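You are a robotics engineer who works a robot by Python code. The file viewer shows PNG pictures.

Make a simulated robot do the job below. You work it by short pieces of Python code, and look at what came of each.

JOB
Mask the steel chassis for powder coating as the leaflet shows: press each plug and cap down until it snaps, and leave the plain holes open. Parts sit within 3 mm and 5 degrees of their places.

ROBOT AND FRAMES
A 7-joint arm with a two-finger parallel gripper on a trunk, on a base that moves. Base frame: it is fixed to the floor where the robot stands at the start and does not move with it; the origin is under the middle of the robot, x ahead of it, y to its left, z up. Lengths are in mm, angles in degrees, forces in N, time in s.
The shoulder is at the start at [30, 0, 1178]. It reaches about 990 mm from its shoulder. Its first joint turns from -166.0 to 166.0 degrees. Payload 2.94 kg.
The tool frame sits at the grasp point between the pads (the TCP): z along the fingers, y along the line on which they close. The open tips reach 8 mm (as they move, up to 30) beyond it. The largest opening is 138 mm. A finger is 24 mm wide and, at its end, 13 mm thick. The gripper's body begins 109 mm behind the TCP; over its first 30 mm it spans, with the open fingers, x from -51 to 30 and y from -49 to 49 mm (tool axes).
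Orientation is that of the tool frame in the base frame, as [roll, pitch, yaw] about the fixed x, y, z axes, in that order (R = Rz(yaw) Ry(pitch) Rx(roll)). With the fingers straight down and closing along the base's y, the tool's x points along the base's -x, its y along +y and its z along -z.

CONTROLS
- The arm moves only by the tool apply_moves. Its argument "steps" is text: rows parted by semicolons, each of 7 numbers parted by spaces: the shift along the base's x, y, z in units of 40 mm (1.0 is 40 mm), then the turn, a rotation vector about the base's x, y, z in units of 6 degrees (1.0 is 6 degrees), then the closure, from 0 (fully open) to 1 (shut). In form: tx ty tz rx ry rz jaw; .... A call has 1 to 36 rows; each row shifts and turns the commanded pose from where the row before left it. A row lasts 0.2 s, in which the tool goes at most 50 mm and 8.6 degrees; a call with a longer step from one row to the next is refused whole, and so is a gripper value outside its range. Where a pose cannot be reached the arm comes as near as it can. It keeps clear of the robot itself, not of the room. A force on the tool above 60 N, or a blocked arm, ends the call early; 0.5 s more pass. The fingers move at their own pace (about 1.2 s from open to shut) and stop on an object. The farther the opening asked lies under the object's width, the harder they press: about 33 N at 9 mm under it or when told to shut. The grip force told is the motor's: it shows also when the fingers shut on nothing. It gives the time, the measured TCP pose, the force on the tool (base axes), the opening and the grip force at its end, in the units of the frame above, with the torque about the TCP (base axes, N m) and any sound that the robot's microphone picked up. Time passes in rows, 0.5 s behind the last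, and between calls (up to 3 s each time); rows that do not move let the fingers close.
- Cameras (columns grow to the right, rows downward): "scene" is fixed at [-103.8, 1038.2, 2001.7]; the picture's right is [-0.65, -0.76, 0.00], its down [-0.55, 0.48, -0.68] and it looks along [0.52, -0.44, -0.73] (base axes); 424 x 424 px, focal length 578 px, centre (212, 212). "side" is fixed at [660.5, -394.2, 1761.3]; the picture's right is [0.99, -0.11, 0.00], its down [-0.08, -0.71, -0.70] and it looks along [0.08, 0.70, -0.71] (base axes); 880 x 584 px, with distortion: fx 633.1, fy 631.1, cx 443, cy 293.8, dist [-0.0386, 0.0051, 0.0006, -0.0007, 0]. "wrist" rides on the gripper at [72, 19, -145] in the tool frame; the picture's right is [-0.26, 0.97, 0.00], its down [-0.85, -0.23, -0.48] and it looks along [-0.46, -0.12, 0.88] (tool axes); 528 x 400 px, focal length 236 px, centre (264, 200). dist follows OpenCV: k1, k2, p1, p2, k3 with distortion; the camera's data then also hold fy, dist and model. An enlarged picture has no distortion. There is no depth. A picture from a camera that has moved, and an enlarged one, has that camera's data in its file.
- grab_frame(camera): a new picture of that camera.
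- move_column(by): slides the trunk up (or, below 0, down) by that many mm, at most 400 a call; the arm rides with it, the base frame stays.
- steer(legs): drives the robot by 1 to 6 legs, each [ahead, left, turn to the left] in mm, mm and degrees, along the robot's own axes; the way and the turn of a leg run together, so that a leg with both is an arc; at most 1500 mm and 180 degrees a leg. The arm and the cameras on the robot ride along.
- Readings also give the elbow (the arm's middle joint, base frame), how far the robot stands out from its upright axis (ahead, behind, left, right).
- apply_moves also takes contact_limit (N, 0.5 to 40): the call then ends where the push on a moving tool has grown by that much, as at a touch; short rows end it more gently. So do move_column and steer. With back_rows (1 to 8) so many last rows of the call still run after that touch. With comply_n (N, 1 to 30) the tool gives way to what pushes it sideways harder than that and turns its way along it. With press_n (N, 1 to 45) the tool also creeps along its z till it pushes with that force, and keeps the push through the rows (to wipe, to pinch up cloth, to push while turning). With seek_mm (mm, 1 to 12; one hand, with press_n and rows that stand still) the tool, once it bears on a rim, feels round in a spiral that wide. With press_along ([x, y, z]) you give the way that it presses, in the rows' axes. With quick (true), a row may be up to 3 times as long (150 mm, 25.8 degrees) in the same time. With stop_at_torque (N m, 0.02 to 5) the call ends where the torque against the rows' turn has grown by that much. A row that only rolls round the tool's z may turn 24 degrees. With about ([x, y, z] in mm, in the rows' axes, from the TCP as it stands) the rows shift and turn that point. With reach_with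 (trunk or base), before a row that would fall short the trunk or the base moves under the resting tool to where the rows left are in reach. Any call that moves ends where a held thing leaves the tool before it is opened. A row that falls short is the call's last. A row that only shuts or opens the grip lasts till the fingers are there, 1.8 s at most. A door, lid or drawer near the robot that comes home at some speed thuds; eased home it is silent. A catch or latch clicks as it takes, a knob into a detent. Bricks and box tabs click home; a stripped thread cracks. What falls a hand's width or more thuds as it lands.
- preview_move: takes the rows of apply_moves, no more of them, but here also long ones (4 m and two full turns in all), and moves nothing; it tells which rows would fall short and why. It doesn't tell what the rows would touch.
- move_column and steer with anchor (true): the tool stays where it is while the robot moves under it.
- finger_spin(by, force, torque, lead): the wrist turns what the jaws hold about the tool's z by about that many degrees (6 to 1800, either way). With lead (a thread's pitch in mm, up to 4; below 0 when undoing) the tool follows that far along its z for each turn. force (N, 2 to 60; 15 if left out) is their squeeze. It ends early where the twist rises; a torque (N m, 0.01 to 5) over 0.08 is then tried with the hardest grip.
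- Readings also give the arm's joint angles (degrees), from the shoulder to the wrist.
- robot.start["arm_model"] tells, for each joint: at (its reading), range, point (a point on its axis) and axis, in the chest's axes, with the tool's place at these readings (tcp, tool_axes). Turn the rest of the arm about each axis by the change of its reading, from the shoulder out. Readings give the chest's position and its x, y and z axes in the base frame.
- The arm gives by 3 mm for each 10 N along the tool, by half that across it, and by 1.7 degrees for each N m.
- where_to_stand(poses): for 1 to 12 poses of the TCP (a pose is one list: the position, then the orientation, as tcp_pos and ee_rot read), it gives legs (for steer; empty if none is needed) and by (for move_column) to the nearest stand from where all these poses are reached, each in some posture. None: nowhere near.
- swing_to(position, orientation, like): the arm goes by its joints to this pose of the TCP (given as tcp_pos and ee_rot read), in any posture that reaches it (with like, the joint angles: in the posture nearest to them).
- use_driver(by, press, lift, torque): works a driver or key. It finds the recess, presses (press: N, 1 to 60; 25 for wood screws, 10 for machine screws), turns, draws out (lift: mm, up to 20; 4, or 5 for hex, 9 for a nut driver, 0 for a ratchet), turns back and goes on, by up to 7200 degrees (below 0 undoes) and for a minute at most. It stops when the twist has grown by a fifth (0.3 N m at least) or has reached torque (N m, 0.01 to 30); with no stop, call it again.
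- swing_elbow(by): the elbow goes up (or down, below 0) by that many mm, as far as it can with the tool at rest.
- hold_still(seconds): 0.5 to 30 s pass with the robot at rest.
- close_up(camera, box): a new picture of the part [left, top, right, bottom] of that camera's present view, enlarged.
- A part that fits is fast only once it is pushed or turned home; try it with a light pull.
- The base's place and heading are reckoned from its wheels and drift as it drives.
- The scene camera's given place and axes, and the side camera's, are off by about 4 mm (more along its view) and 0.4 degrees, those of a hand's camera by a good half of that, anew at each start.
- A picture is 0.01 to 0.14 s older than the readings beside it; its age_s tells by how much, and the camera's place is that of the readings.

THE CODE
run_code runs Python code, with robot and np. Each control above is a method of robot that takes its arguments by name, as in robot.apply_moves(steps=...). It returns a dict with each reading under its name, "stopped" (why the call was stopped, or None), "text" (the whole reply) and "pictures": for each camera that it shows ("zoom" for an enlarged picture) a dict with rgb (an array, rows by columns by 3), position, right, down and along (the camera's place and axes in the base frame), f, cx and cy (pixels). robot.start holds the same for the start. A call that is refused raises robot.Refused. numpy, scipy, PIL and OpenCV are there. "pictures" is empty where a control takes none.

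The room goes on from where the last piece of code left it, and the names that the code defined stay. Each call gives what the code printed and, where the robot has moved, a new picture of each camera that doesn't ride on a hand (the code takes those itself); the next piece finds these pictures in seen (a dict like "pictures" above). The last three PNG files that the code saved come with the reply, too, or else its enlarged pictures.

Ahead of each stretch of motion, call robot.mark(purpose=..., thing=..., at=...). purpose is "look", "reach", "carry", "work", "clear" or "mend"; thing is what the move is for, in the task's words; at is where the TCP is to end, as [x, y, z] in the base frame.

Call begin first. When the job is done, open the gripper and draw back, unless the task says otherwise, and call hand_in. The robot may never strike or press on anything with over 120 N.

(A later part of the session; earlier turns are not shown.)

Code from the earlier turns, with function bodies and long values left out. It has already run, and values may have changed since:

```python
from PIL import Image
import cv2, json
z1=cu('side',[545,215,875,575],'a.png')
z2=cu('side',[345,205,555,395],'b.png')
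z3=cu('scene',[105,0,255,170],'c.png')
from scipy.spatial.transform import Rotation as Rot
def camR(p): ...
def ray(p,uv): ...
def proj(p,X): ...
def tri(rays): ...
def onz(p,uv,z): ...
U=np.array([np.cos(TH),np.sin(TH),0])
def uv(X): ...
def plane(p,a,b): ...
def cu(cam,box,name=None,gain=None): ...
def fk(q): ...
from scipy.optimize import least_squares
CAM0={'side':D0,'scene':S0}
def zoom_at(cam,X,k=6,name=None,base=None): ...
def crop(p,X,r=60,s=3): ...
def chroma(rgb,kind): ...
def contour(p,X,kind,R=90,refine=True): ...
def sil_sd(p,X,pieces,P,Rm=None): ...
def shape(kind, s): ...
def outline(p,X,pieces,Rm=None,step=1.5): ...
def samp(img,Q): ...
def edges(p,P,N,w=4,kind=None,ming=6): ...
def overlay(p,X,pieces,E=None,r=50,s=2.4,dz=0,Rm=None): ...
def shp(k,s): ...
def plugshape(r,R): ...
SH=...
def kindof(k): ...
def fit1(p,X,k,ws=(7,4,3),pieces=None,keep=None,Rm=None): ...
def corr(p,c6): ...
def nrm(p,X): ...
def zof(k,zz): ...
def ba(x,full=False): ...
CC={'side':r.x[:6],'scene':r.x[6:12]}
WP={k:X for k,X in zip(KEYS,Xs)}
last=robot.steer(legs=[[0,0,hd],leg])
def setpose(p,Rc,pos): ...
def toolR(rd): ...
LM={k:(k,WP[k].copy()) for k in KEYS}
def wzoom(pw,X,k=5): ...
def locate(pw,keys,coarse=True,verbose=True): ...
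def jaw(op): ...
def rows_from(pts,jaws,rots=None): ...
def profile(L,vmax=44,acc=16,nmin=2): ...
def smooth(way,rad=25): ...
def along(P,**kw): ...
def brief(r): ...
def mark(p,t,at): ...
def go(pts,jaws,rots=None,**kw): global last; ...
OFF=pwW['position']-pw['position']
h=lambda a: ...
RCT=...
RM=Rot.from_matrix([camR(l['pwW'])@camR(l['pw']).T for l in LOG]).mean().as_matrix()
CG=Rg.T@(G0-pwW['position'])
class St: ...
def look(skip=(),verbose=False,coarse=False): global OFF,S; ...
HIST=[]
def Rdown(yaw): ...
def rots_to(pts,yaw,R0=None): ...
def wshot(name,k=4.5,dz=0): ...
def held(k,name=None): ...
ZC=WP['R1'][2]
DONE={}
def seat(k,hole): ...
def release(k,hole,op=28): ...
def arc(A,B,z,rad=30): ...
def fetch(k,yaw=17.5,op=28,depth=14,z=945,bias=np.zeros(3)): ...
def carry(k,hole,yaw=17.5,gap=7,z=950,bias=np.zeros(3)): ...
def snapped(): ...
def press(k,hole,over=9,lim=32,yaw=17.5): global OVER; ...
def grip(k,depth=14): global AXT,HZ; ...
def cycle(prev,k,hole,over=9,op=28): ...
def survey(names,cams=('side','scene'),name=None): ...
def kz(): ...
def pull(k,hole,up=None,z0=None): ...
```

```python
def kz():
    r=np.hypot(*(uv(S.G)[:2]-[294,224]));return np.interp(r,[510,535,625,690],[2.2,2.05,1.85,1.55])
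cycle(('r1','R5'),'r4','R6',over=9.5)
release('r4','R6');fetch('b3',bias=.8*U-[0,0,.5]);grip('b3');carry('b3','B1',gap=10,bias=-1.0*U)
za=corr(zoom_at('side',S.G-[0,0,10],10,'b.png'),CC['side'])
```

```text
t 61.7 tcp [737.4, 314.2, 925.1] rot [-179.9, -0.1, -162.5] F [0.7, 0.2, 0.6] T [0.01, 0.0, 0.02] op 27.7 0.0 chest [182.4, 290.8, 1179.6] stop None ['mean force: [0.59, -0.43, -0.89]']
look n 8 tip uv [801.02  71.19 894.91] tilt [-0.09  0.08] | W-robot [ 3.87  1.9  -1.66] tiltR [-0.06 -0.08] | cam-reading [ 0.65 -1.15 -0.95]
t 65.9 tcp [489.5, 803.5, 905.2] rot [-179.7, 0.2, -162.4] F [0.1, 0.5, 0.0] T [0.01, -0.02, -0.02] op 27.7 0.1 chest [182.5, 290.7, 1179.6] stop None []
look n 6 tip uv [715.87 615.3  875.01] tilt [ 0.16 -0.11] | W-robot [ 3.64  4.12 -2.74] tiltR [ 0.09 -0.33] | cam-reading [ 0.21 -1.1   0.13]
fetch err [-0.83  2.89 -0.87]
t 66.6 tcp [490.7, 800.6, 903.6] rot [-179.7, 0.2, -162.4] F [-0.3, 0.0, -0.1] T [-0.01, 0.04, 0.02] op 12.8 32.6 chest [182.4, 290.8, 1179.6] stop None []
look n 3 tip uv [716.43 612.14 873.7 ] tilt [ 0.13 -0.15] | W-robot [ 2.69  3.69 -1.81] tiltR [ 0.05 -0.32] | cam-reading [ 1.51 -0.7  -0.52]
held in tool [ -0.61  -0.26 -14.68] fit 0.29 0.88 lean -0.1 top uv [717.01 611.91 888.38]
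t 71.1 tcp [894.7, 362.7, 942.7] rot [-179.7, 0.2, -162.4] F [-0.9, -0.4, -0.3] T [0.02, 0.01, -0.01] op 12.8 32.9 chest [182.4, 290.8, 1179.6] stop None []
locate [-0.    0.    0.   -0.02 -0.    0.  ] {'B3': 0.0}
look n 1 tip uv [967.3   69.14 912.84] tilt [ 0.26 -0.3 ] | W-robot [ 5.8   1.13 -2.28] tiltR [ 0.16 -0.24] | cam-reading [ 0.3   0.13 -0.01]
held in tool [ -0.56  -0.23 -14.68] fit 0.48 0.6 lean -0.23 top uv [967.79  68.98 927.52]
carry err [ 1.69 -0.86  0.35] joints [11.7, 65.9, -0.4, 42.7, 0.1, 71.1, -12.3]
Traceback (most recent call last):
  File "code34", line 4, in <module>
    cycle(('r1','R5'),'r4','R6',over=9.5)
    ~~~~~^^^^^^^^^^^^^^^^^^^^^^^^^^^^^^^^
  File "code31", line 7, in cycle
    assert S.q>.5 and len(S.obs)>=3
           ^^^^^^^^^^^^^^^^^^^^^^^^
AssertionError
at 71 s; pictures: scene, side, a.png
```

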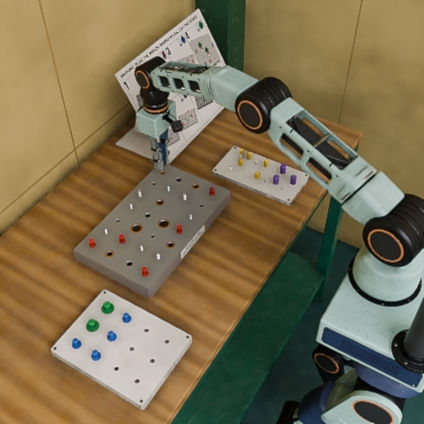

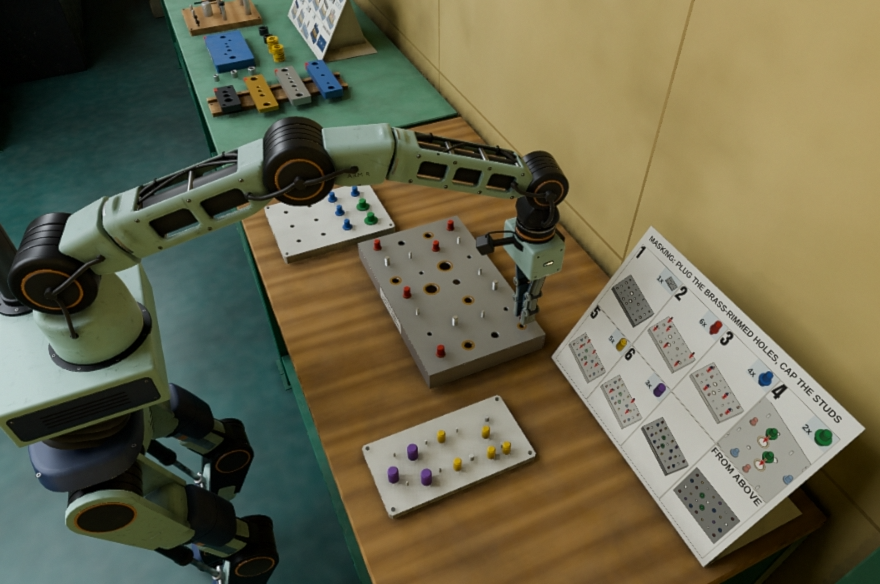

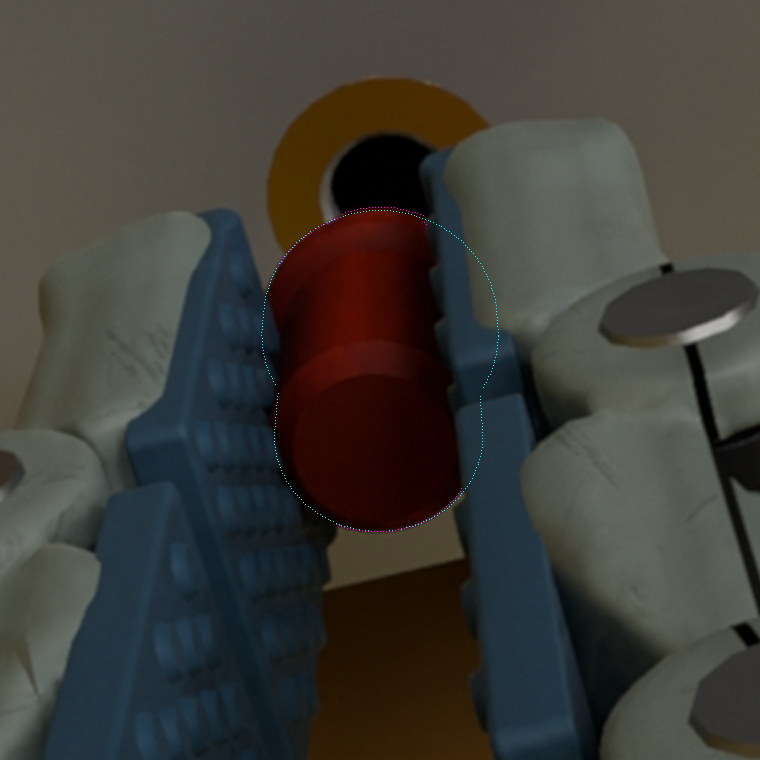

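```python
im=cv2.resize(S.pw['rgb'],(1056,800),interpolation=cv2.INTER_CUBIC)
for n,(k,X) in LM.items():
    c=proj(S.cam,X)*2
    if np.all(np.abs(c)<2000): cv2.putText(im,n,(int(c[0])+8,int(c[1])),0,.5,(255,255,255));cv2.circle(im,(int(c[0]),int(c[1])),2,(0,255,255))
Image.fromarray(im).save('a.png')
z2c=corr(z2,CC['side']);ims=[];PH={}
for i,(px,r) in enumerate([((292,117),8),((352,207),5),((498,158),5),((459,234),8),((610,317),5),((378,393),5),((576,397),8)]):
    X=onz(z2c,px,ZC);PH[i]=(X,r)
    ims.append(np.vstack([overlay(corr(zoom_at(c,X),CC[c]),X,[[(r,0)]],None,35,2.5) for c in CAM0]))
Image.fromarray(np.hstack(ims)).save('b.png')
Image.fromarray(np.hstack([overlay(wzoom(S.cam,X,3),X,pc,None,90,2,dz) for X,pc,dz in ((PH[6][0],[[(8,0)]],0),(WP['Y5'],SH['Y'],-8),(WP['P3'],SH['P'],-10))])).save('c.png')
```

```text
at 71 s; pictures: a.png, b.png, c.png
```

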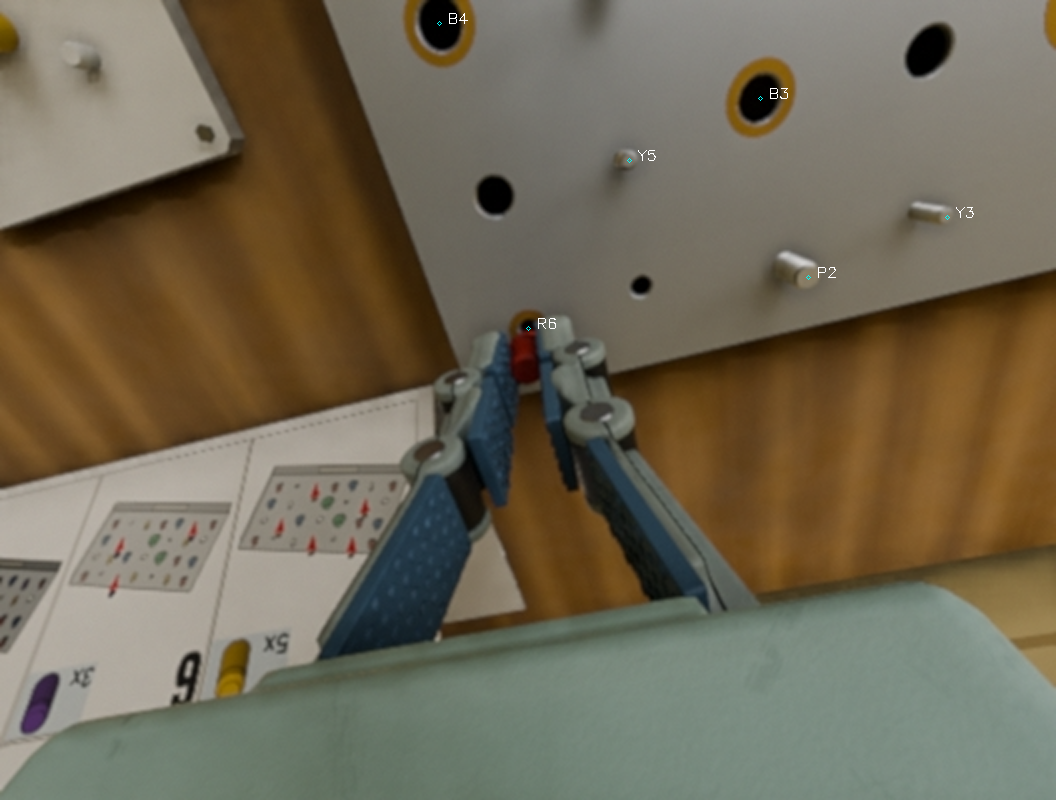

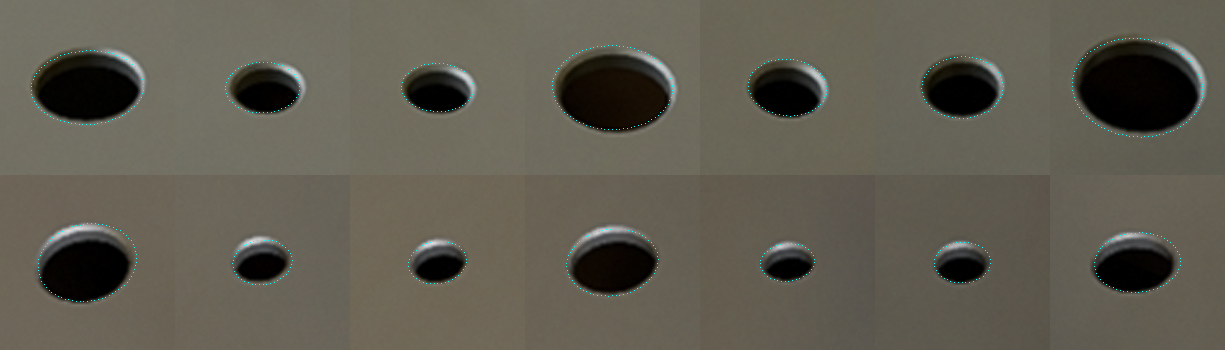

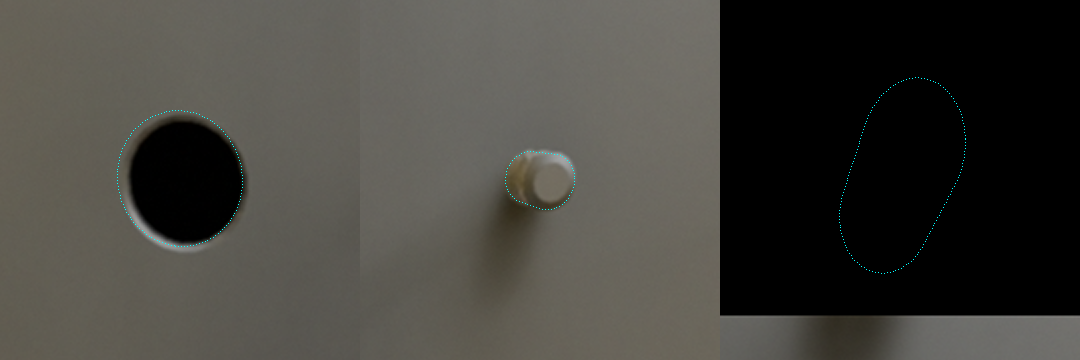

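```python
def refine(cam,prior,verbose=False):
    Zs=[]
    for n,(k,X) in LM.items():
        c=proj(cam,X);dep=(X-cam['position'])@cam['along']
        if dep<50 or dep>420 or not(3<c[0]<525 and 3<c[1]<345-0.1*c[0]): continue
        Zs.append((n,k,X,wzoom(cam,X-[0,0,0 if k[0] in 'RBG' else 10],float(np.clip(dep/70,2,6)))))
    for w in (6,3.5):
        items=[]
        for n,k,X,z in Zs:
            z=setpose(z,camR(cam),cam['position']);P,N=outline(z,X,SH[k[0]],step=3)
            m=(P[:,0]>8)&(P[:,0]<520)&(P[:,1]>8)&(P[:,1]<392)
            if m.sum()<12: continue
            E=edges(z,P[m],N[m],w,kindof(k),4)
            if len(E)<max(12,.25*len(P)): continue
            # linearise: signed distance and normal of each edge point
            d0=sil_sd(z,X,SH[k[0]],E);Nn=np.c_[sil_sd(z,X,SH[k[0]],E+[.05,0])-d0,sil_sd(z,X,SH[k[0]],E+[0,.05])-d0]/.05
            Xm=X-[0,0,0 if k[0] in 'RBG' else 10]
            wt=(.3 if k[0] in 'YP' else (.4 if n in DONE else 1))
            items.append((n,Xm,z,d0,Nn,wt,proj(z,Xm),len(P)))
        if not items: return cam,[]
        def res(x): return [d0-Nn@(proj(corr(z,x),Xm)-c0) for n,Xm,z,d0,Nn,wt,c0,_ in items]
        def f(x):
            c=corr(cam,x);pr=Rot.from_matrix(camR(c).T@camR(prior)).as_rotvec(degrees=True)/.15
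            s=2 if w>5 else .6
            return np.concatenate([np.sign(r)*s*np.sqrt(np.log1p((r/s)**2))*it[5]*.7 for r,it in zip(res(x),items)]+[pr,(c['position']-prior['position'])/3])
        r=least_squares(f,np.full(6,1e-3));cam=corr(cam,r.x)
    q={it[0]:round(float((np.abs(rr)<1).sum()/it[7]),2) for rr,it in zip(res(r.x),items)}
    if verbose: print('refine',q)
    return cam,[n for n in q if q[n]>.3]
def look(skip=(),verbose=False):
    global OFF,S
    s=St();s.pw=robot.grab_frame(camera='wrist')['pictures']['wrist']
    g0=setpose(s.pw,RM@camR(s.pw),s.pw['position']+OFF)
    try: g,_=locate(g0,[n for n in LM if LM[n][0][0] not in 'YP'],True,False)
    except Exception as ex: g=g0
    if np.linalg.norm(g['position']-g0['position'])>7: g=g0
    g,_=refine(g,g0);s.cam,s.obs=refine(g,g0,verbose)
    s.R=camR(s.cam).T@RM@RCT;s.G=s.cam['position']+s.R@CG
    s.Rr=camR(s.pw).T@RCT;s.Gr=s.pw['position']+s.Rr@CG
    s.tcp=s.pw['position']-s.Rr@[72,19.3,-145];s.rd=last
    OFF=s.cam['position']-s.pw['position']
    print('look n',len(s.obs),'tip uv',uv(s.G),'tilt',np.degrees(uv(s.R[:,2])[:2]),'| W-robot',uv(s.G-s.Gr))
    S=s;HIST.append(s);return s
import time;t0=time.time()
look(verbose=True);held('r4');print(time.time()-t0)
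assert len(S.obs)>=3
assert press('r4','R6',9.5)
assert pull('r4','R6')
```

```text
refine {'R6': 0.48, 'B3': 1.0, 'B4': 0.62, 'Y3': 0.93, 'Y5': 0.56, 'P2': 0.71}
look n 6 tip uv [967.33  68.98 912.37] tilt [ 0.15 -0.12] | W-robot [ 5.83  0.97 -2.74]
held in tool [ -0.55  -0.21 -14.68] fit 0.5 0.57 lean -0.28 top uv [967.84  68.8  927.05]
11.235546827316284
press d [ -1.63   0.91 -18.88]
t 72.9 tcp [892.7, 362.9, 923.6] rot [-179.6, 0.5, -162.4] F [-1.8, 0.5, 16.2] T [0.0, 0.09, 0.01] op 12.8 33.1 chest [181.0, 291.7, 1178.2] stop None ['heard: snap']
look n 5 tip uv [965.71  69.92 893.52] tilt [ 0.38 -0.2 ] | W-robot [ 5.18  0.81 -1.8 ]
held in tool [ -0.58  -0.3  -14.68] fit 0.17 0.86 lean -0.11 top uv [966.2   69.67 908.2 ]
SNAP seat err [-0.02 -0.06  0.04]
t 73.5 tcp [892.9, 363.0, 923.6] rot [-179.7, 0.2, -162.4] F [1.3, 0.9, -4.7] T [-0.03, -0.06, 0.03] op 12.8 32.9 chest [183.1, 290.8, 1177.2] stop None []
look n 5 tip uv [965.77  69.99 893.61] tilt [ 0.03 -0.23] | W-robot [ 5.49  1.33 -2.68]
held in tool [ -0.58  -0.3  -14.68] fit 0.18 0.87 lean -0.04 top uv [966.33  69.75 908.29]
PULL -4.7 rise 0.09 seat err [0.12 0.02 0.13]
at 74 s; pictures: scene, side, a.png
```

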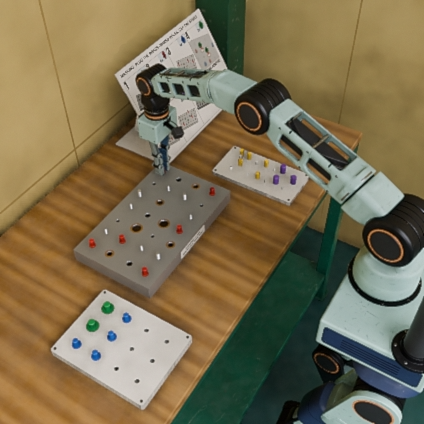

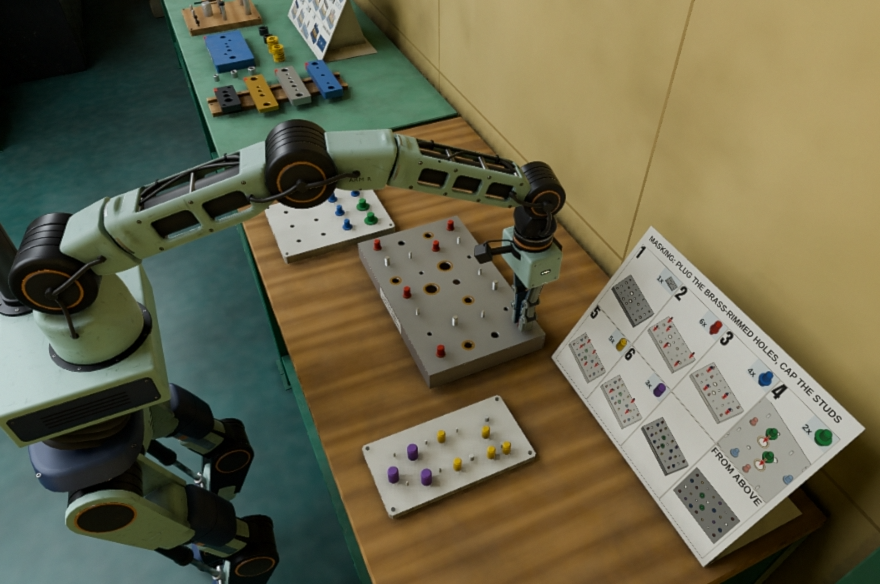

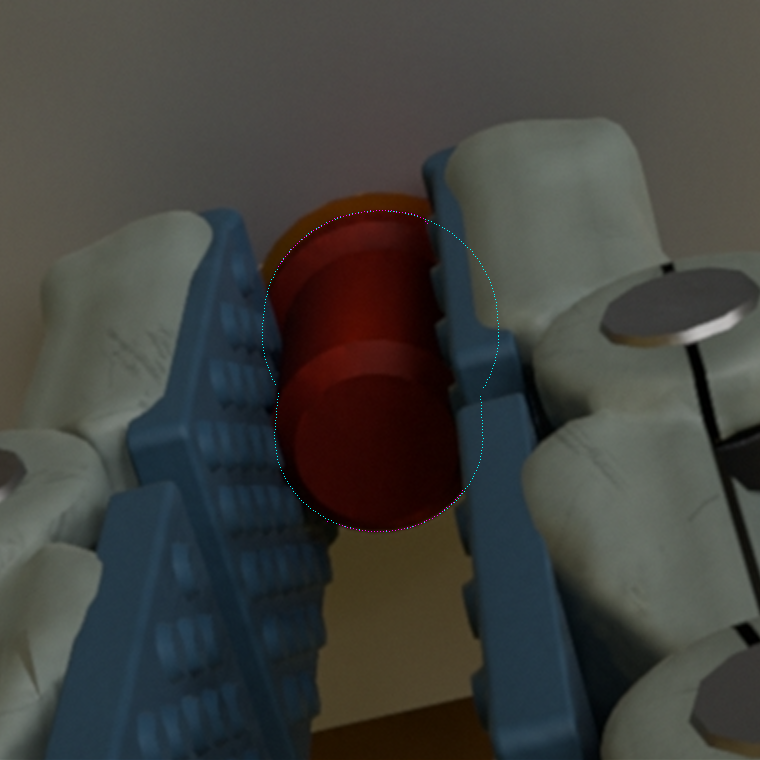

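```python
def arc(A,B,z,rad=30):
    B=A+(B-A)/1.0047
    a=A.copy();a[2]=z;b=B.copy();b[2]=z
    return along(smooth([A,a,b,B],rad),acc=11)
release('r4','R6');fetch('b3',bias=np.array([0,0,-.5]));grip('b3');carry('b3','B1',gap=10)
za=corr(zoom_at('side',S.G-[0,0,10],10,'b.png'),CC['side'])
```

```text
t 74.7 tcp [892.9, 363.0, 923.8] rot [-179.7, 0.2, -162.4] F [0.0, -0.2, 0.2] T [0.02, -0.03, -0.01] op 27.3 0.1 chest [183.4, 290.2, 1178.0] stop None ['mean force: [0.1, 0.04, -0.33]']
look n 6 tip uv [965.85  70.04 893.94] tilt [ 0.1  -0.28] | W-robot [ 5.51  1.37 -2.52]
t 78.6 tcp [576.0, 711.1, 906.7] rot [179.9, 0.0, -162.3] F [-0.8, -0.3, -0.3] T [0.0, -0.02, -0.01] op 27.3 0.0 chest [183.4, 290.2, 1178.0] stop None []
look n 10 tip uv [769.85 500.2  878.24] tilt [-0.08  0.17] | W-robot [ 3.58  3.36 -2.54]
fetch err [-1.34 -1.38  2.36]
t 79.2 tcp [576.7, 712.8, 905.6] rot [179.9, 0.1, -162.3] F [-0.3, -1.2, 1.0] T [0.02, 0.02, 0.04] op 12.6 32.6 chest [183.4, 290.0, 1178.0] stop None []
look n 10 tip uv [770.99 501.92 874.81] tilt [0.01 0.19] | W-robot [ 3.91  3.39 -2.26]
held in tool [ -0.54  -0.46 -13.58] fit 0.31 0.55 lean -0.32 top uv [771.52 501.41 888.38]
t 81.9 tcp [748.7, 640.9, 945.5] rot [179.9, 0.1, -162.3] F [0.2, 0.1, 0.3] T [-0.02, 0.0, -0.02] op 12.6 33.0 chest [183.4, 290.1, 1178.0] stop None []
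refine {'R2': 0.37, 'R3': 0.61, 'R4': 0.81, 'B1': 0.43, 'B2': 1.0, 'B3': 1.0, 'G1': 1.0, 'G2': 1.0, 'Y1': 0.14, 'Y2': 0.65, 'Y3': 0.52, 'Y5': 0.55, 'P1': 0.55, 'P2': 0.48}
look n 13 tip uv [913.3  380.46 916.4 ] tilt [0.09 0.17] | W-robot [ 5.16  2.78 -1.96]
held in tool [ -0.37  -0.21 -13.58] fit 0.38 0.64 lean 0.35 top uv [913.65 380.21 929.98]
carry err [ 0.61  0.35 -0.18] joints [-14.8, 54.8, 0.8, 64.3, -0.6, 60.8, 15.2]
at 82 s; pictures: scene, side, a.png, b.png
```

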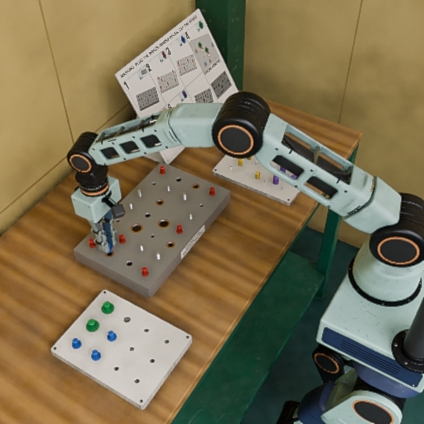

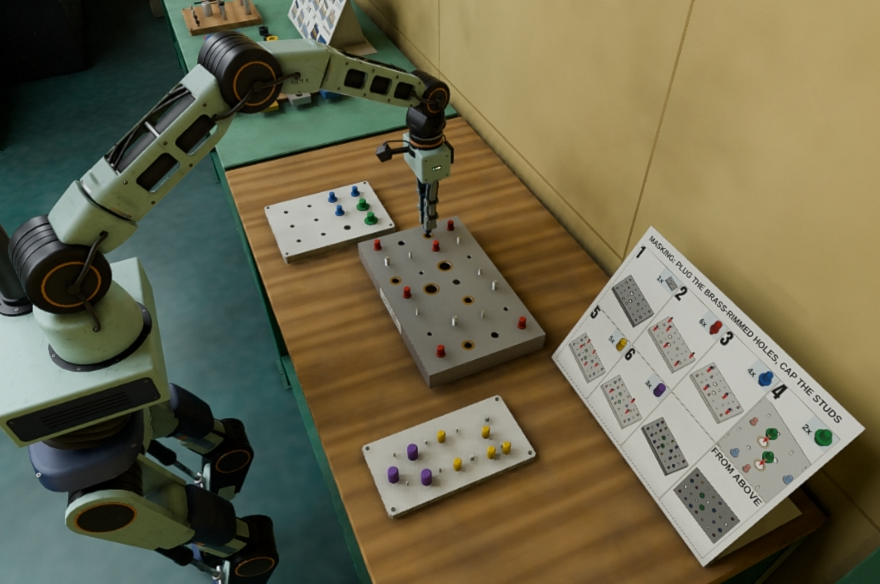

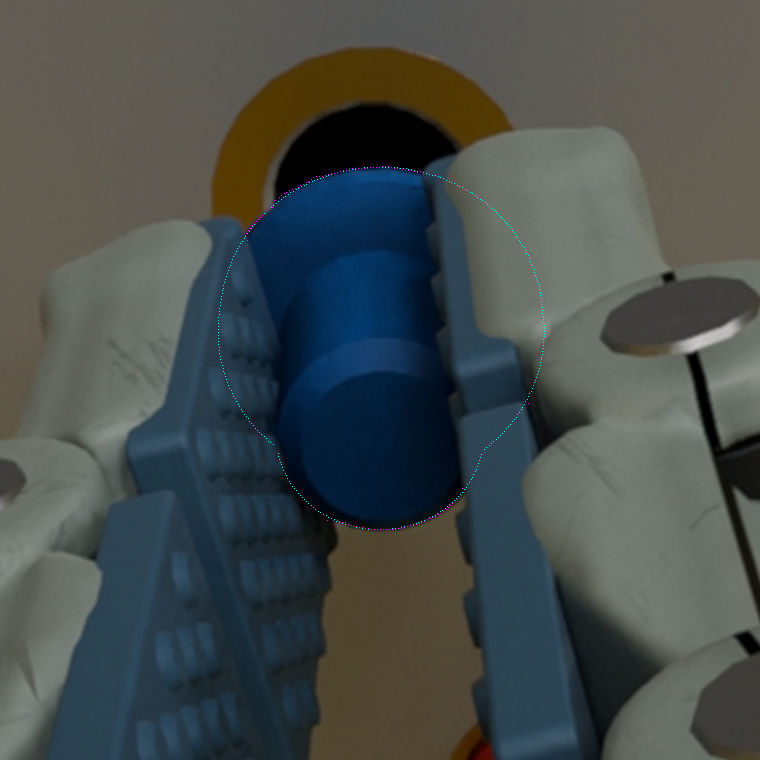

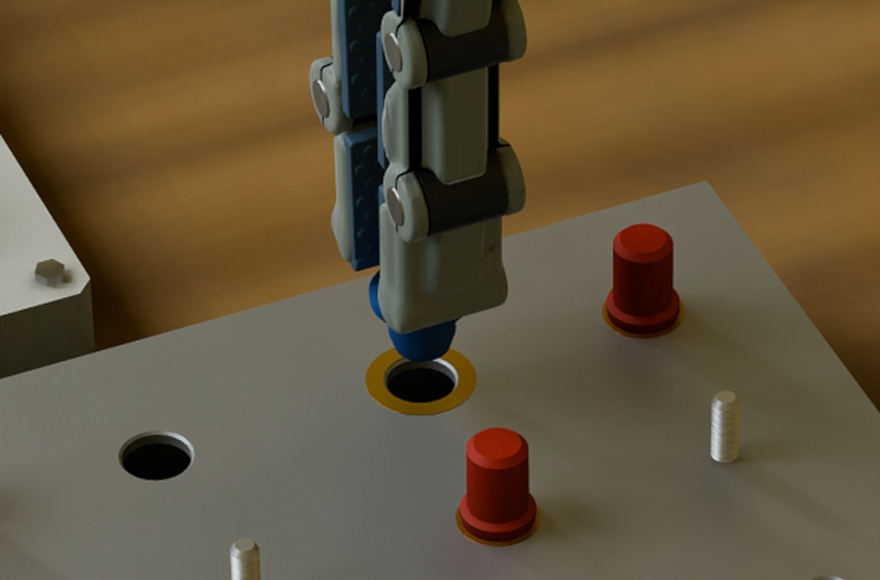

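```python
ok=press('b3','B1',11)
if ok: assert pull('b3','B1')
```

```text
press d [ -0.47  -0.54 -21.81]
t 83.9 tcp [748.8, 640.7, 924.4] rot [179.9, 0.3, -162.5] F [-2.8, -1.5, 18.6] T [0.0, 0.1, 0.03] op 12.6 33.2 chest [181.4, 289.3, 1178.3] stop None ['heard: snap']
look n 10 tip uv [912.74 380.09 894.48] tilt [0.32 0.3 ] | W-robot [ 5.68  4.27 -2.51]
held in tool [ -0.52  -0.3  -13.58] fit 0.15 0.71 lean -0.1 top uv [913.18 379.72 908.06]
SNAP seat err [-0.05  0.07 -0.11]
t 84.5 tcp [749.0, 640.7, 924.5] rot [179.7, 0.1, -162.5] F [-0.7, 0.3, -1.5] T [0.05, -0.01, -0.01] op 12.6 32.9 chest [183.7, 290.2, 1177.4] stop None []
look n 10 tip uv [912.87 380.03 894.4 ] tilt [0.03 0.22] | W-robot [ 4.7   3.74 -1.5 ]
held in tool [ -0.52  -0.27 -13.58] fit 0.13 0.71 lean -0.06 top uv [913.38 379.7  907.98]
PULL -1.5 rise -0.07 seat err [ 0.15  0.05 -0.19]
at 85 s; pictures: scene, side, a.png
```

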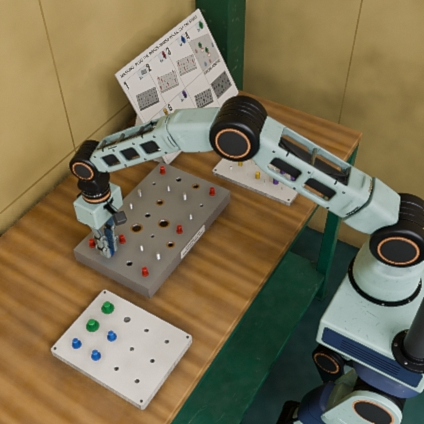

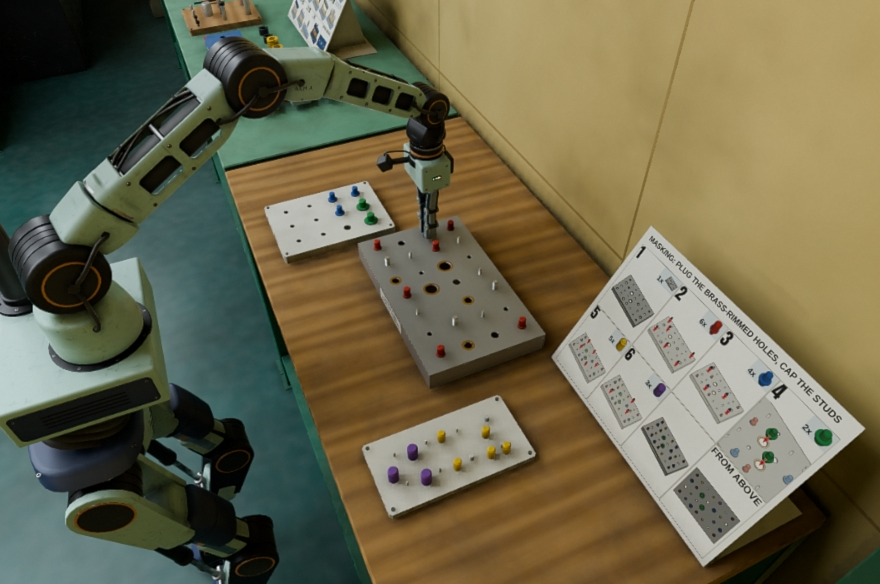

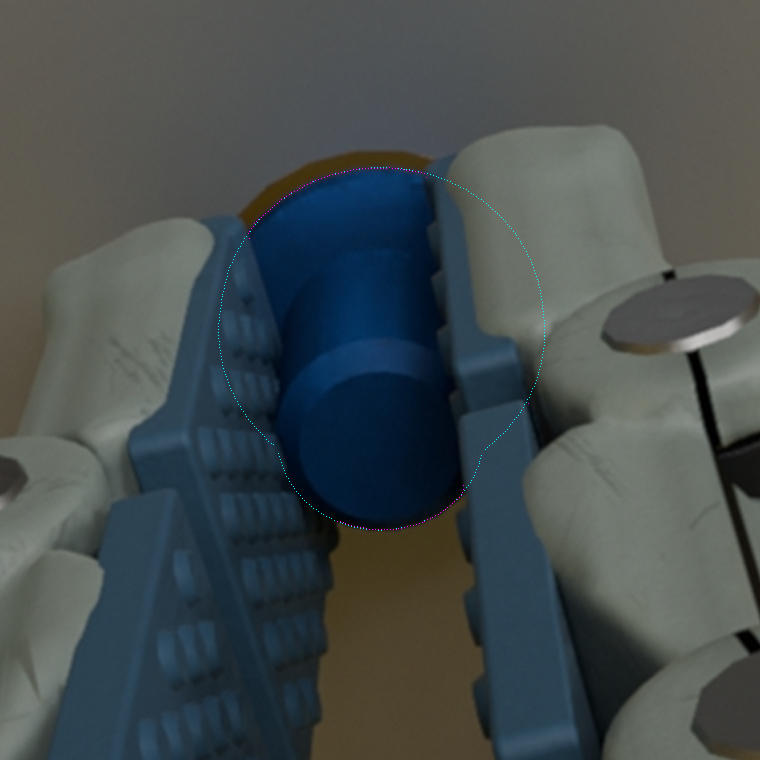

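```python
def cycle(prev,k,hole,over=9,op=28):
    release(*prev,op=op)
    fetch(k,op=op,bias=np.array([0,0,-.8]));grip(k);carry(k,hole)
    assert S.q>.4 and len(S.obs)>=3
    assert press(k,hole,over)
    assert pull(k,hole)
cycle(('b3','B1'),'b2','B2',10)
```

```text
t 85.3 tcp [748.9, 640.6, 924.6] rot [179.7, 0.1, -162.5] F [-0.9, -0.5, 0.5] T [0.01, 0.0, -0.01] op 27.6 0.0 chest [183.6, 290.2, 1177.8] stop None ['mean force: [0.06, -0.12, 0.35]']
look n 11 tip uv [912.76 379.99 894.57] tilt [0.04 0.23] | W-robot [ 4.63  3.79 -1.43]
t 88.1 tcp [559.0, 765.3, 906.5] rot [-179.9, -0.3, -162.4] F [-0.3, -0.1, 0.5] T [0.01, -0.01, -0.02] op 27.6 0.1 chest [183.6, 290.2, 1177.8] stop None []
look n 7 tip uv [769.92 556.8  875.17] tilt [-0.23  0.01] | W-robot [ 4.02  4.66 -3.41]
fetch err [-1.71 -0.01 -0.71]
t 88.8 tcp [561.7, 766.0, 904.6] rot [-179.9, -0.3, -162.4] F [0.3, -0.7, -0.7] T [-0.03, 0.03, -0.01] op 13.1 33.1 chest [183.6, 290.1, 1177.8] stop None []
look n 6 tip uv [772.21 557.14 874.36] tilt [-0.26 -0.  ] | W-robot [ 3.69  2.85 -2.  ]
held in tool [  0.38  -0.23 -14.02] fit 0.32 0.6 lean -0.63 top uv [771.89 556.91 888.38]
t 91.8 tcp [673.6, 511.2, 943.5] rot [-179.6, 0.2, -162.4] F [0.3, 0.2, 0.0] T [0.03, 0.01, 0.01] op 13.1 32.4 chest [183.6, 290.2, 1177.8] stop None []
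refine {'R1': 0.67, 'R2': 0.95, 'R3': 0.45, 'R4': 0.58, 'R5': 0.8, 'B1': 0.91, 'B2': 0.46, 'B4': 1.0, 'G1': 0.65, 'Y2': 0.47, 'Y3': 0.44, 'Y4': 0.67, 'Y5': 0.57, 'P1': 0.23, 'P2': 0.12, 'P3': 0.63}
look n 14 tip uv [800.99 279.04 912.84] tilt [ 0.22 -0.34] | W-robot [ 5.04  1.59 -2.64]
held in tool [  0.56  -0.27 -14.03] fit 0.42 0.6 lean 0.13 top uv [800.38 278.85 926.87]
carry err [ 1.66 -0.28 -0.3 ] joints [-7.9, 36.7, -0.5, 100.0, -0.1, 43.2, 7.2]
press d [ -1.68   0.42 -18.7 ]
t 93.6 tcp [672.0, 510.3, 923.6] rot [-179.5, 0.4, -162.4] F [-1.1, -1.2, 20.3] T [-0.1, 0.09, 0.04] op 13.1 32.9 chest [180.8, 289.6, 1177.7] stop None ['heard: snap']
look n 11 tip uv [799.6  279.24 893.64] tilt [ 0.39 -0.43] | W-robot [ 5.25  1.88 -3.18]
held in tool [  0.42  -0.26 -14.03] fit 0.22 0.66 lean -0.4 top uv [799.08 279.08 907.67]
SNAP seat err [ 0.13 -0.01 -0.5 ]
t 94.3 tcp [672.1, 510.3, 923.7] rot [-179.6, 0.2, -162.4] F [2.1, -0.8, -1.4] T [-0.02, -0.03, 0.01] op 13.1 33.0 chest [182.9, 290.2, 1177.6] stop None []
look n 11 tip uv [799.66 279.26 893.71] tilt [ 0.2  -0.41] | W-robot [ 3.55  2.68 -2.96]
held in tool [  0.42  -0.27 -14.03] fit 0.18 0.7 lean -0.28 top uv [799.19 279.1  907.74]
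PULL -1.4 rise 0.07 seat err [ 0.24  0.01 -0.43]
at 94 s; pictures: scene, side, a.png
```

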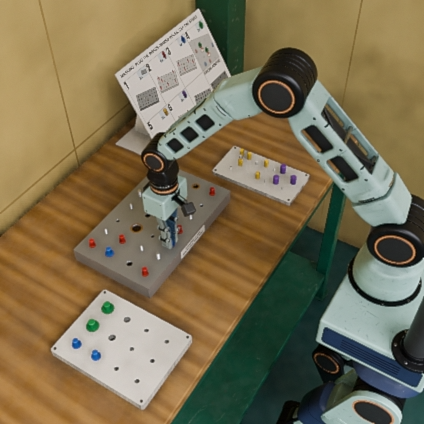

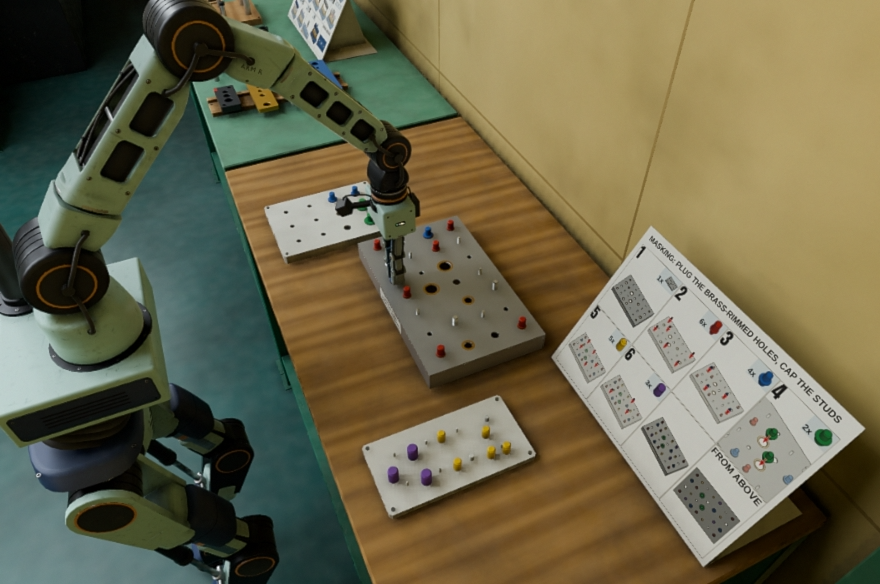

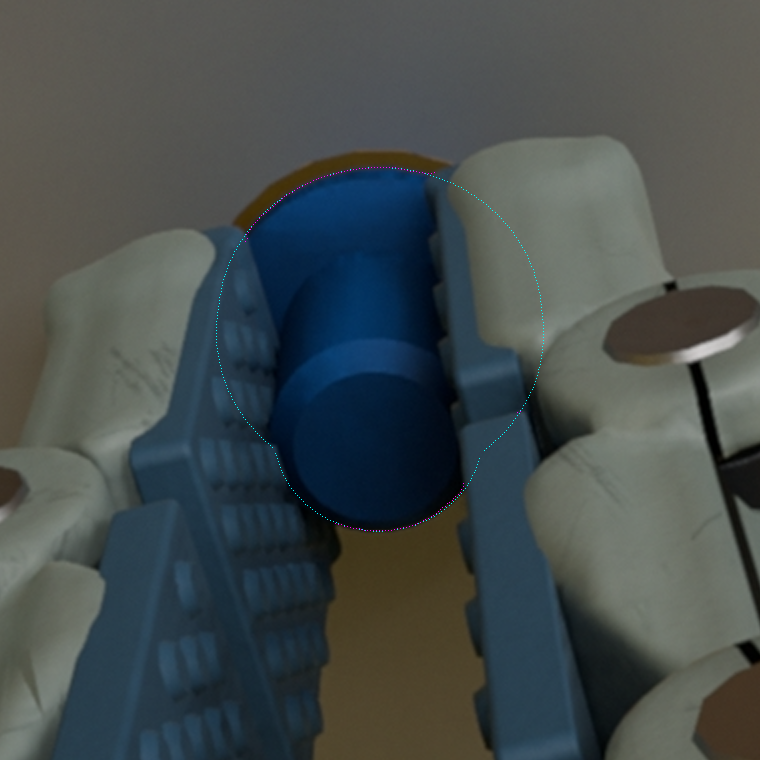

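```python
def kz():
    r=np.hypot(*(uv(S.G)[:2]-[294,224]));return np.interp(r,[510,535,625,690],[2.15,2.0,1.8,1.55])
cycle(('b2','B2'),'b4','B3',11)
```

```text
t 94.9 tcp [671.5, 511.2, 924.7] rot [-179.5, 0.2, -162.4] F [0.8, 0.4, 0.1] T [0.0, 0.04, 0.0] op 27.6 0.1 chest [182.6, 290.3, 1178.0] stop None ['mean force: [0.94, -0.63, -1.48]']
look n 12 tip uv [799.56 279.58 894.93] tilt [ 0.19 -0.43] | W-robot [ 4.64  2.23 -2.97]
t 98.1 tcp [595.2, 832.7, 905.1] rot [179.7, 0.0, -162.5] F [-0.1, -0.7, -0.6] T [0.04, 0.0, -0.02] op 27.6 0.1 chest [182.6, 290.3, 1178.0] stop None []
look n 6 tip uv [826.37 611.09 874.6 ] tilt [-0.27  0.37] | W-robot [ 3.9   4.38 -3.64]
fetch err [-0.88 -0.51 -1.28]
t 98.8 tcp [596.2, 834.5, 903.3] rot [179.7, 0.0, -162.5] F [0.7, -0.2, -0.2] T [0.02, -0.02, -0.03] op 12.6 32.8 chest [182.5, 290.3, 1178.0] stop None []
look n 5 tip uv [826.99 612.17 874.91] tilt [-0.32  0.38] | W-robot [ 4.66  3.44 -2.12]
held in tool [ -0.34  -0.19 -13.47] fit 0.28 0.6 lean -0.75 top uv [827.4  611.89 888.38]
t 102.7 tcp [807.2, 441.9, 942.6] rot [-179.9, 0.3, -162.4] F [0.4, -0.3, -0.3] T [-0.01, 0.03, 0.01] op 12.6 32.8 chest [182.6, 290.3, 1178.0] stop None []
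refine {'R3': 0.86, 'R5': 0.33, 'R6': 0.92, 'B3': 0.46, 'B4': 1.0, 'G1': 1.0, 'G2': 1.0, 'Y1': 0.89, 'Y2': 0.72, 'Y3': 0.67, 'Y4': 0.48, 'Y5': 0.38, 'P2': 0.07, 'P3': 0.81}
look n 13 tip uv [907.58 171.53 913.68] tilt [ 0.23 -0.19] | W-robot [ 5.61  1.62 -1.76]
held in tool [ -0.18  -0.25 -13.47] fit 0.37 0.58 lean 0.23 top uv [907.71 171.32 927.15]
carry err [ 2.22  0.65 -0.02] joints [3.6, 50.6, -0.3, 73.0, 0.1, 56.1, -4.2]
press d [ -2.29  -0.34 -18.98]
t 104.5 tcp [805.5, 440.1, 924.4] rot [-179.7, 0.5, -162.4] F [-2.9, -1.0, 21.7] T [-0.06, 0.11, -0.03] op 12.6 32.4 chest [180.2, 289.7, 1178.4] stop None ['heard: snap']
look n 12 tip uv [905.36 171.02 894.59] tilt [ 0.48 -0.24] | W-robot [ 5.37  2.54 -3.38]
held in tool [ -0.36  -0.24 -13.47] fit 0.21 0.69 lean -0.26 top uv [905.6  170.83 908.06]
SNAP seat err [-0.1   0.15 -0.11]
t 105.2 tcp [805.7, 440.2, 924.5] rot [-179.8, 0.4, -162.4] F [1.4, -0.1, -3.0] T [0.04, -0.02, 0.01] op 12.6 33.2 chest [183.5, 290.4, 1177.6] stop None []
look n 12 tip uv [905.47 171.06 894.63] tilt [ 0.24 -0.21] | W-robot [ 4.63  2.84 -2.52]
held in tool [ -0.35  -0.27 -13.47] fit 0.16 0.71 lean -0.04 top uv [905.76 170.85 908.11]
PULL -3.0 rise 0.05 seat err [ 0.05  0.17 -0.06]
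at 105 s; pictures: scene, side, a.png
```

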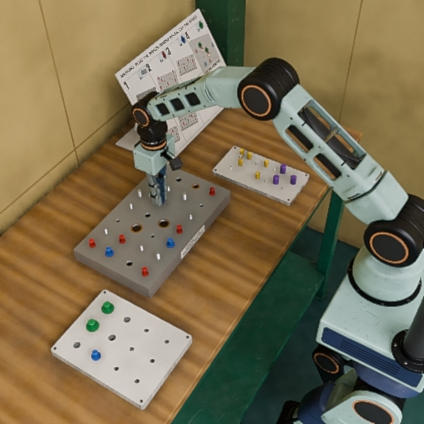

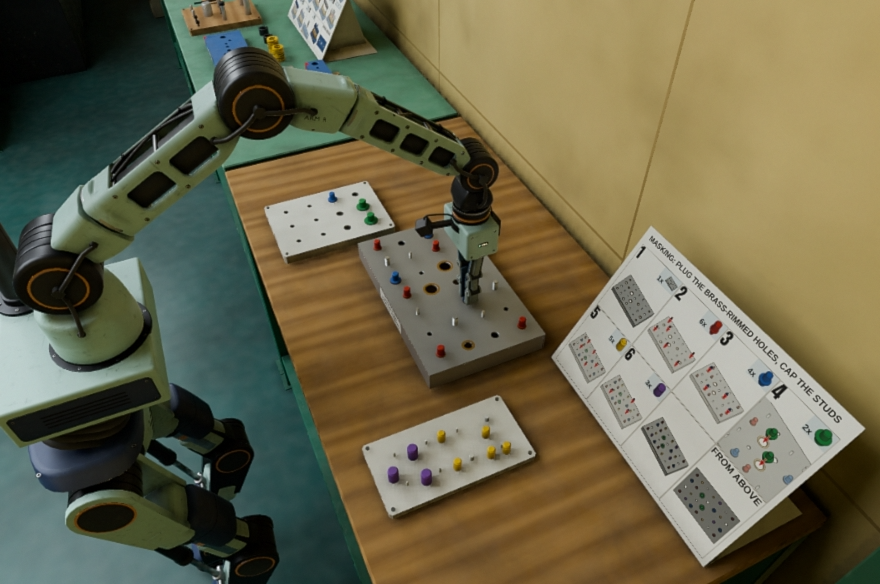

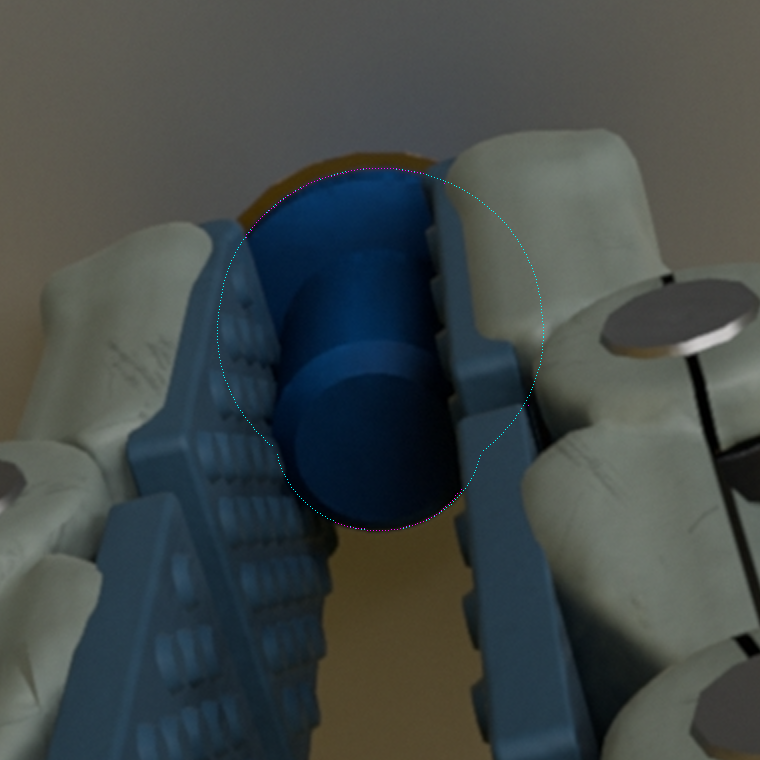

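```python
def cycle(prev,k,hole,over=9,op=28,lim=32):
    release(*prev,op=op)
    fetch(k,op=op,bias=U*.8+[0,0,-.3]);grip(k);carry(k,hole,bias=-1.2*U)
    assert S.q>.35 and len(S.obs)>=3
    assert press(k,hole,over,lim)
    assert pull(k,hole)
cycle(('b4','B3'),'b1','B4',10.5)
```

```text
t 106.0 tcp [803.9, 440.2, 926.6] rot [-179.8, 0.4, -162.4] F [-1.1, 0.0, -0.6] T [0.0, 0.0, 0.01] op 27.9 0.1 chest [183.0, 290.3, 1178.0] stop None ['mean force: [0.13, 0.0, -1.42]']
look n 14 tip uv [904.55 170.43 897.  ] tilt [ 0.31 -0.2 ] | W-robot [ 4.78  3.06 -2.42]
t 109.9 tcp [544.5, 816.5, 906.8] rot [-180.0, 0.0, -162.6] F [-0.1, 0.2, 0.5] T [0.0, 0.02, -0.04] op 27.9 0.0 chest [183.0, 290.2, 1178.0] stop None []
look n 3 tip uv [771.65 611.55 876.13] tilt [-0.13  0.17] | W-robot [ 3.72  5.5  -3.24]
fetch err [-0.33 -0.53  0.25]
t 110.6 tcp [544.4, 818.4, 903.5] rot [-180.0, 0.0, -162.6] F [-0.3, 0.3, 0.6] T [-0.05, 0.03, 0.0] op 12.7 32.8 chest [183.0, 290.1, 1178.0] stop None []
look n 3 tip uv [772.15 612.56 874.  ] tilt [-0.22  0.19] | W-robot [ 3.8   4.09 -2.28]
held in tool [ -0.5   -0.12 -14.38] fit 0.39 0.48 lean -1.1 top uv [772.71 612.39 888.38]
t 114.8 tcp [789.3, 328.3, 943.1] rot [-179.7, 0.3, -162.5] F [-0.5, 1.3, -0.2] T [0.02, -0.01, 0.0] op 12.7 33.3 chest [183.1, 290.3, 1178.0] stop None []
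refine {'R4': 0.66, 'R5': 0.15, 'R6': 0.86, 'B3': 0.72, 'B4': 0.42, 'G1': 0.72, 'G2': 1.0, 'Y3': 0.94, 'Y4': 0.69, 'Y5': 0.86, 'P2': 0.62, 'P3': 0.48, 'y1': 0.94, 'y3': 0.86, 'y4': 0.89, 'y5': 0.72}
look n 15 tip uv [855.84  69.58 912.91] tilt [ 0.12 -0.2 ] | W-robot [ 5.44  1.11 -3.08]
held in tool [ -0.31  -0.18 -14.38] fit 0.24 0.55 lean -0.34 top uv [856.11  69.45 927.29]
carry err [ 0.62 -0.18  0.13] joints [13.3, 45.7, -1.4, 82.7, 1.0, 51.3, -15.2]
press d [ -0.56   0.4  -19.12]
t 116.7 tcp [788.6, 327.6, 924.4] rot [-179.5, 0.4, -162.5] F [-3.9, -1.8, 22.1] T [-0.06, 0.18, -0.02] op 12.7 32.6 chest [180.0, 291.3, 1178.5] stop None ['heard: snap']
look n 13 tip uv [854.97  69.9  894.46] tilt [ 0.32 -0.3 ] | W-robot [ 4.79  1.01 -1.81]
held in tool [ -0.44  -0.1  -14.38] fit 0.35 0.57 lean -0.76 top uv [855.33  69.87 908.84]
SNAP seat err [-0.39  0.23  0.68]
t 117.4 tcp [788.7, 327.6, 924.4] rot [-179.7, 0.2, -162.5] F [2.9, -0.5, -4.1] T [-0.05, -0.14, -0.02] op 12.7 33.2 chest [182.7, 290.6, 1176.7] stop None []
look n 13 tip uv [855.    69.96 894.52] tilt [ 0.2  -0.28] | W-robot [ 5.07  0.77 -2.61]
held in tool [ -0.44  -0.12 -14.38] fit 0.32 0.58 lean -0.7 top uv [855.39  69.9  908.9 ]
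PULL -4.1 rise 0.06 seat err [-0.34  0.26  0.73]
at 117 s; pictures: scene, side, a.png
```

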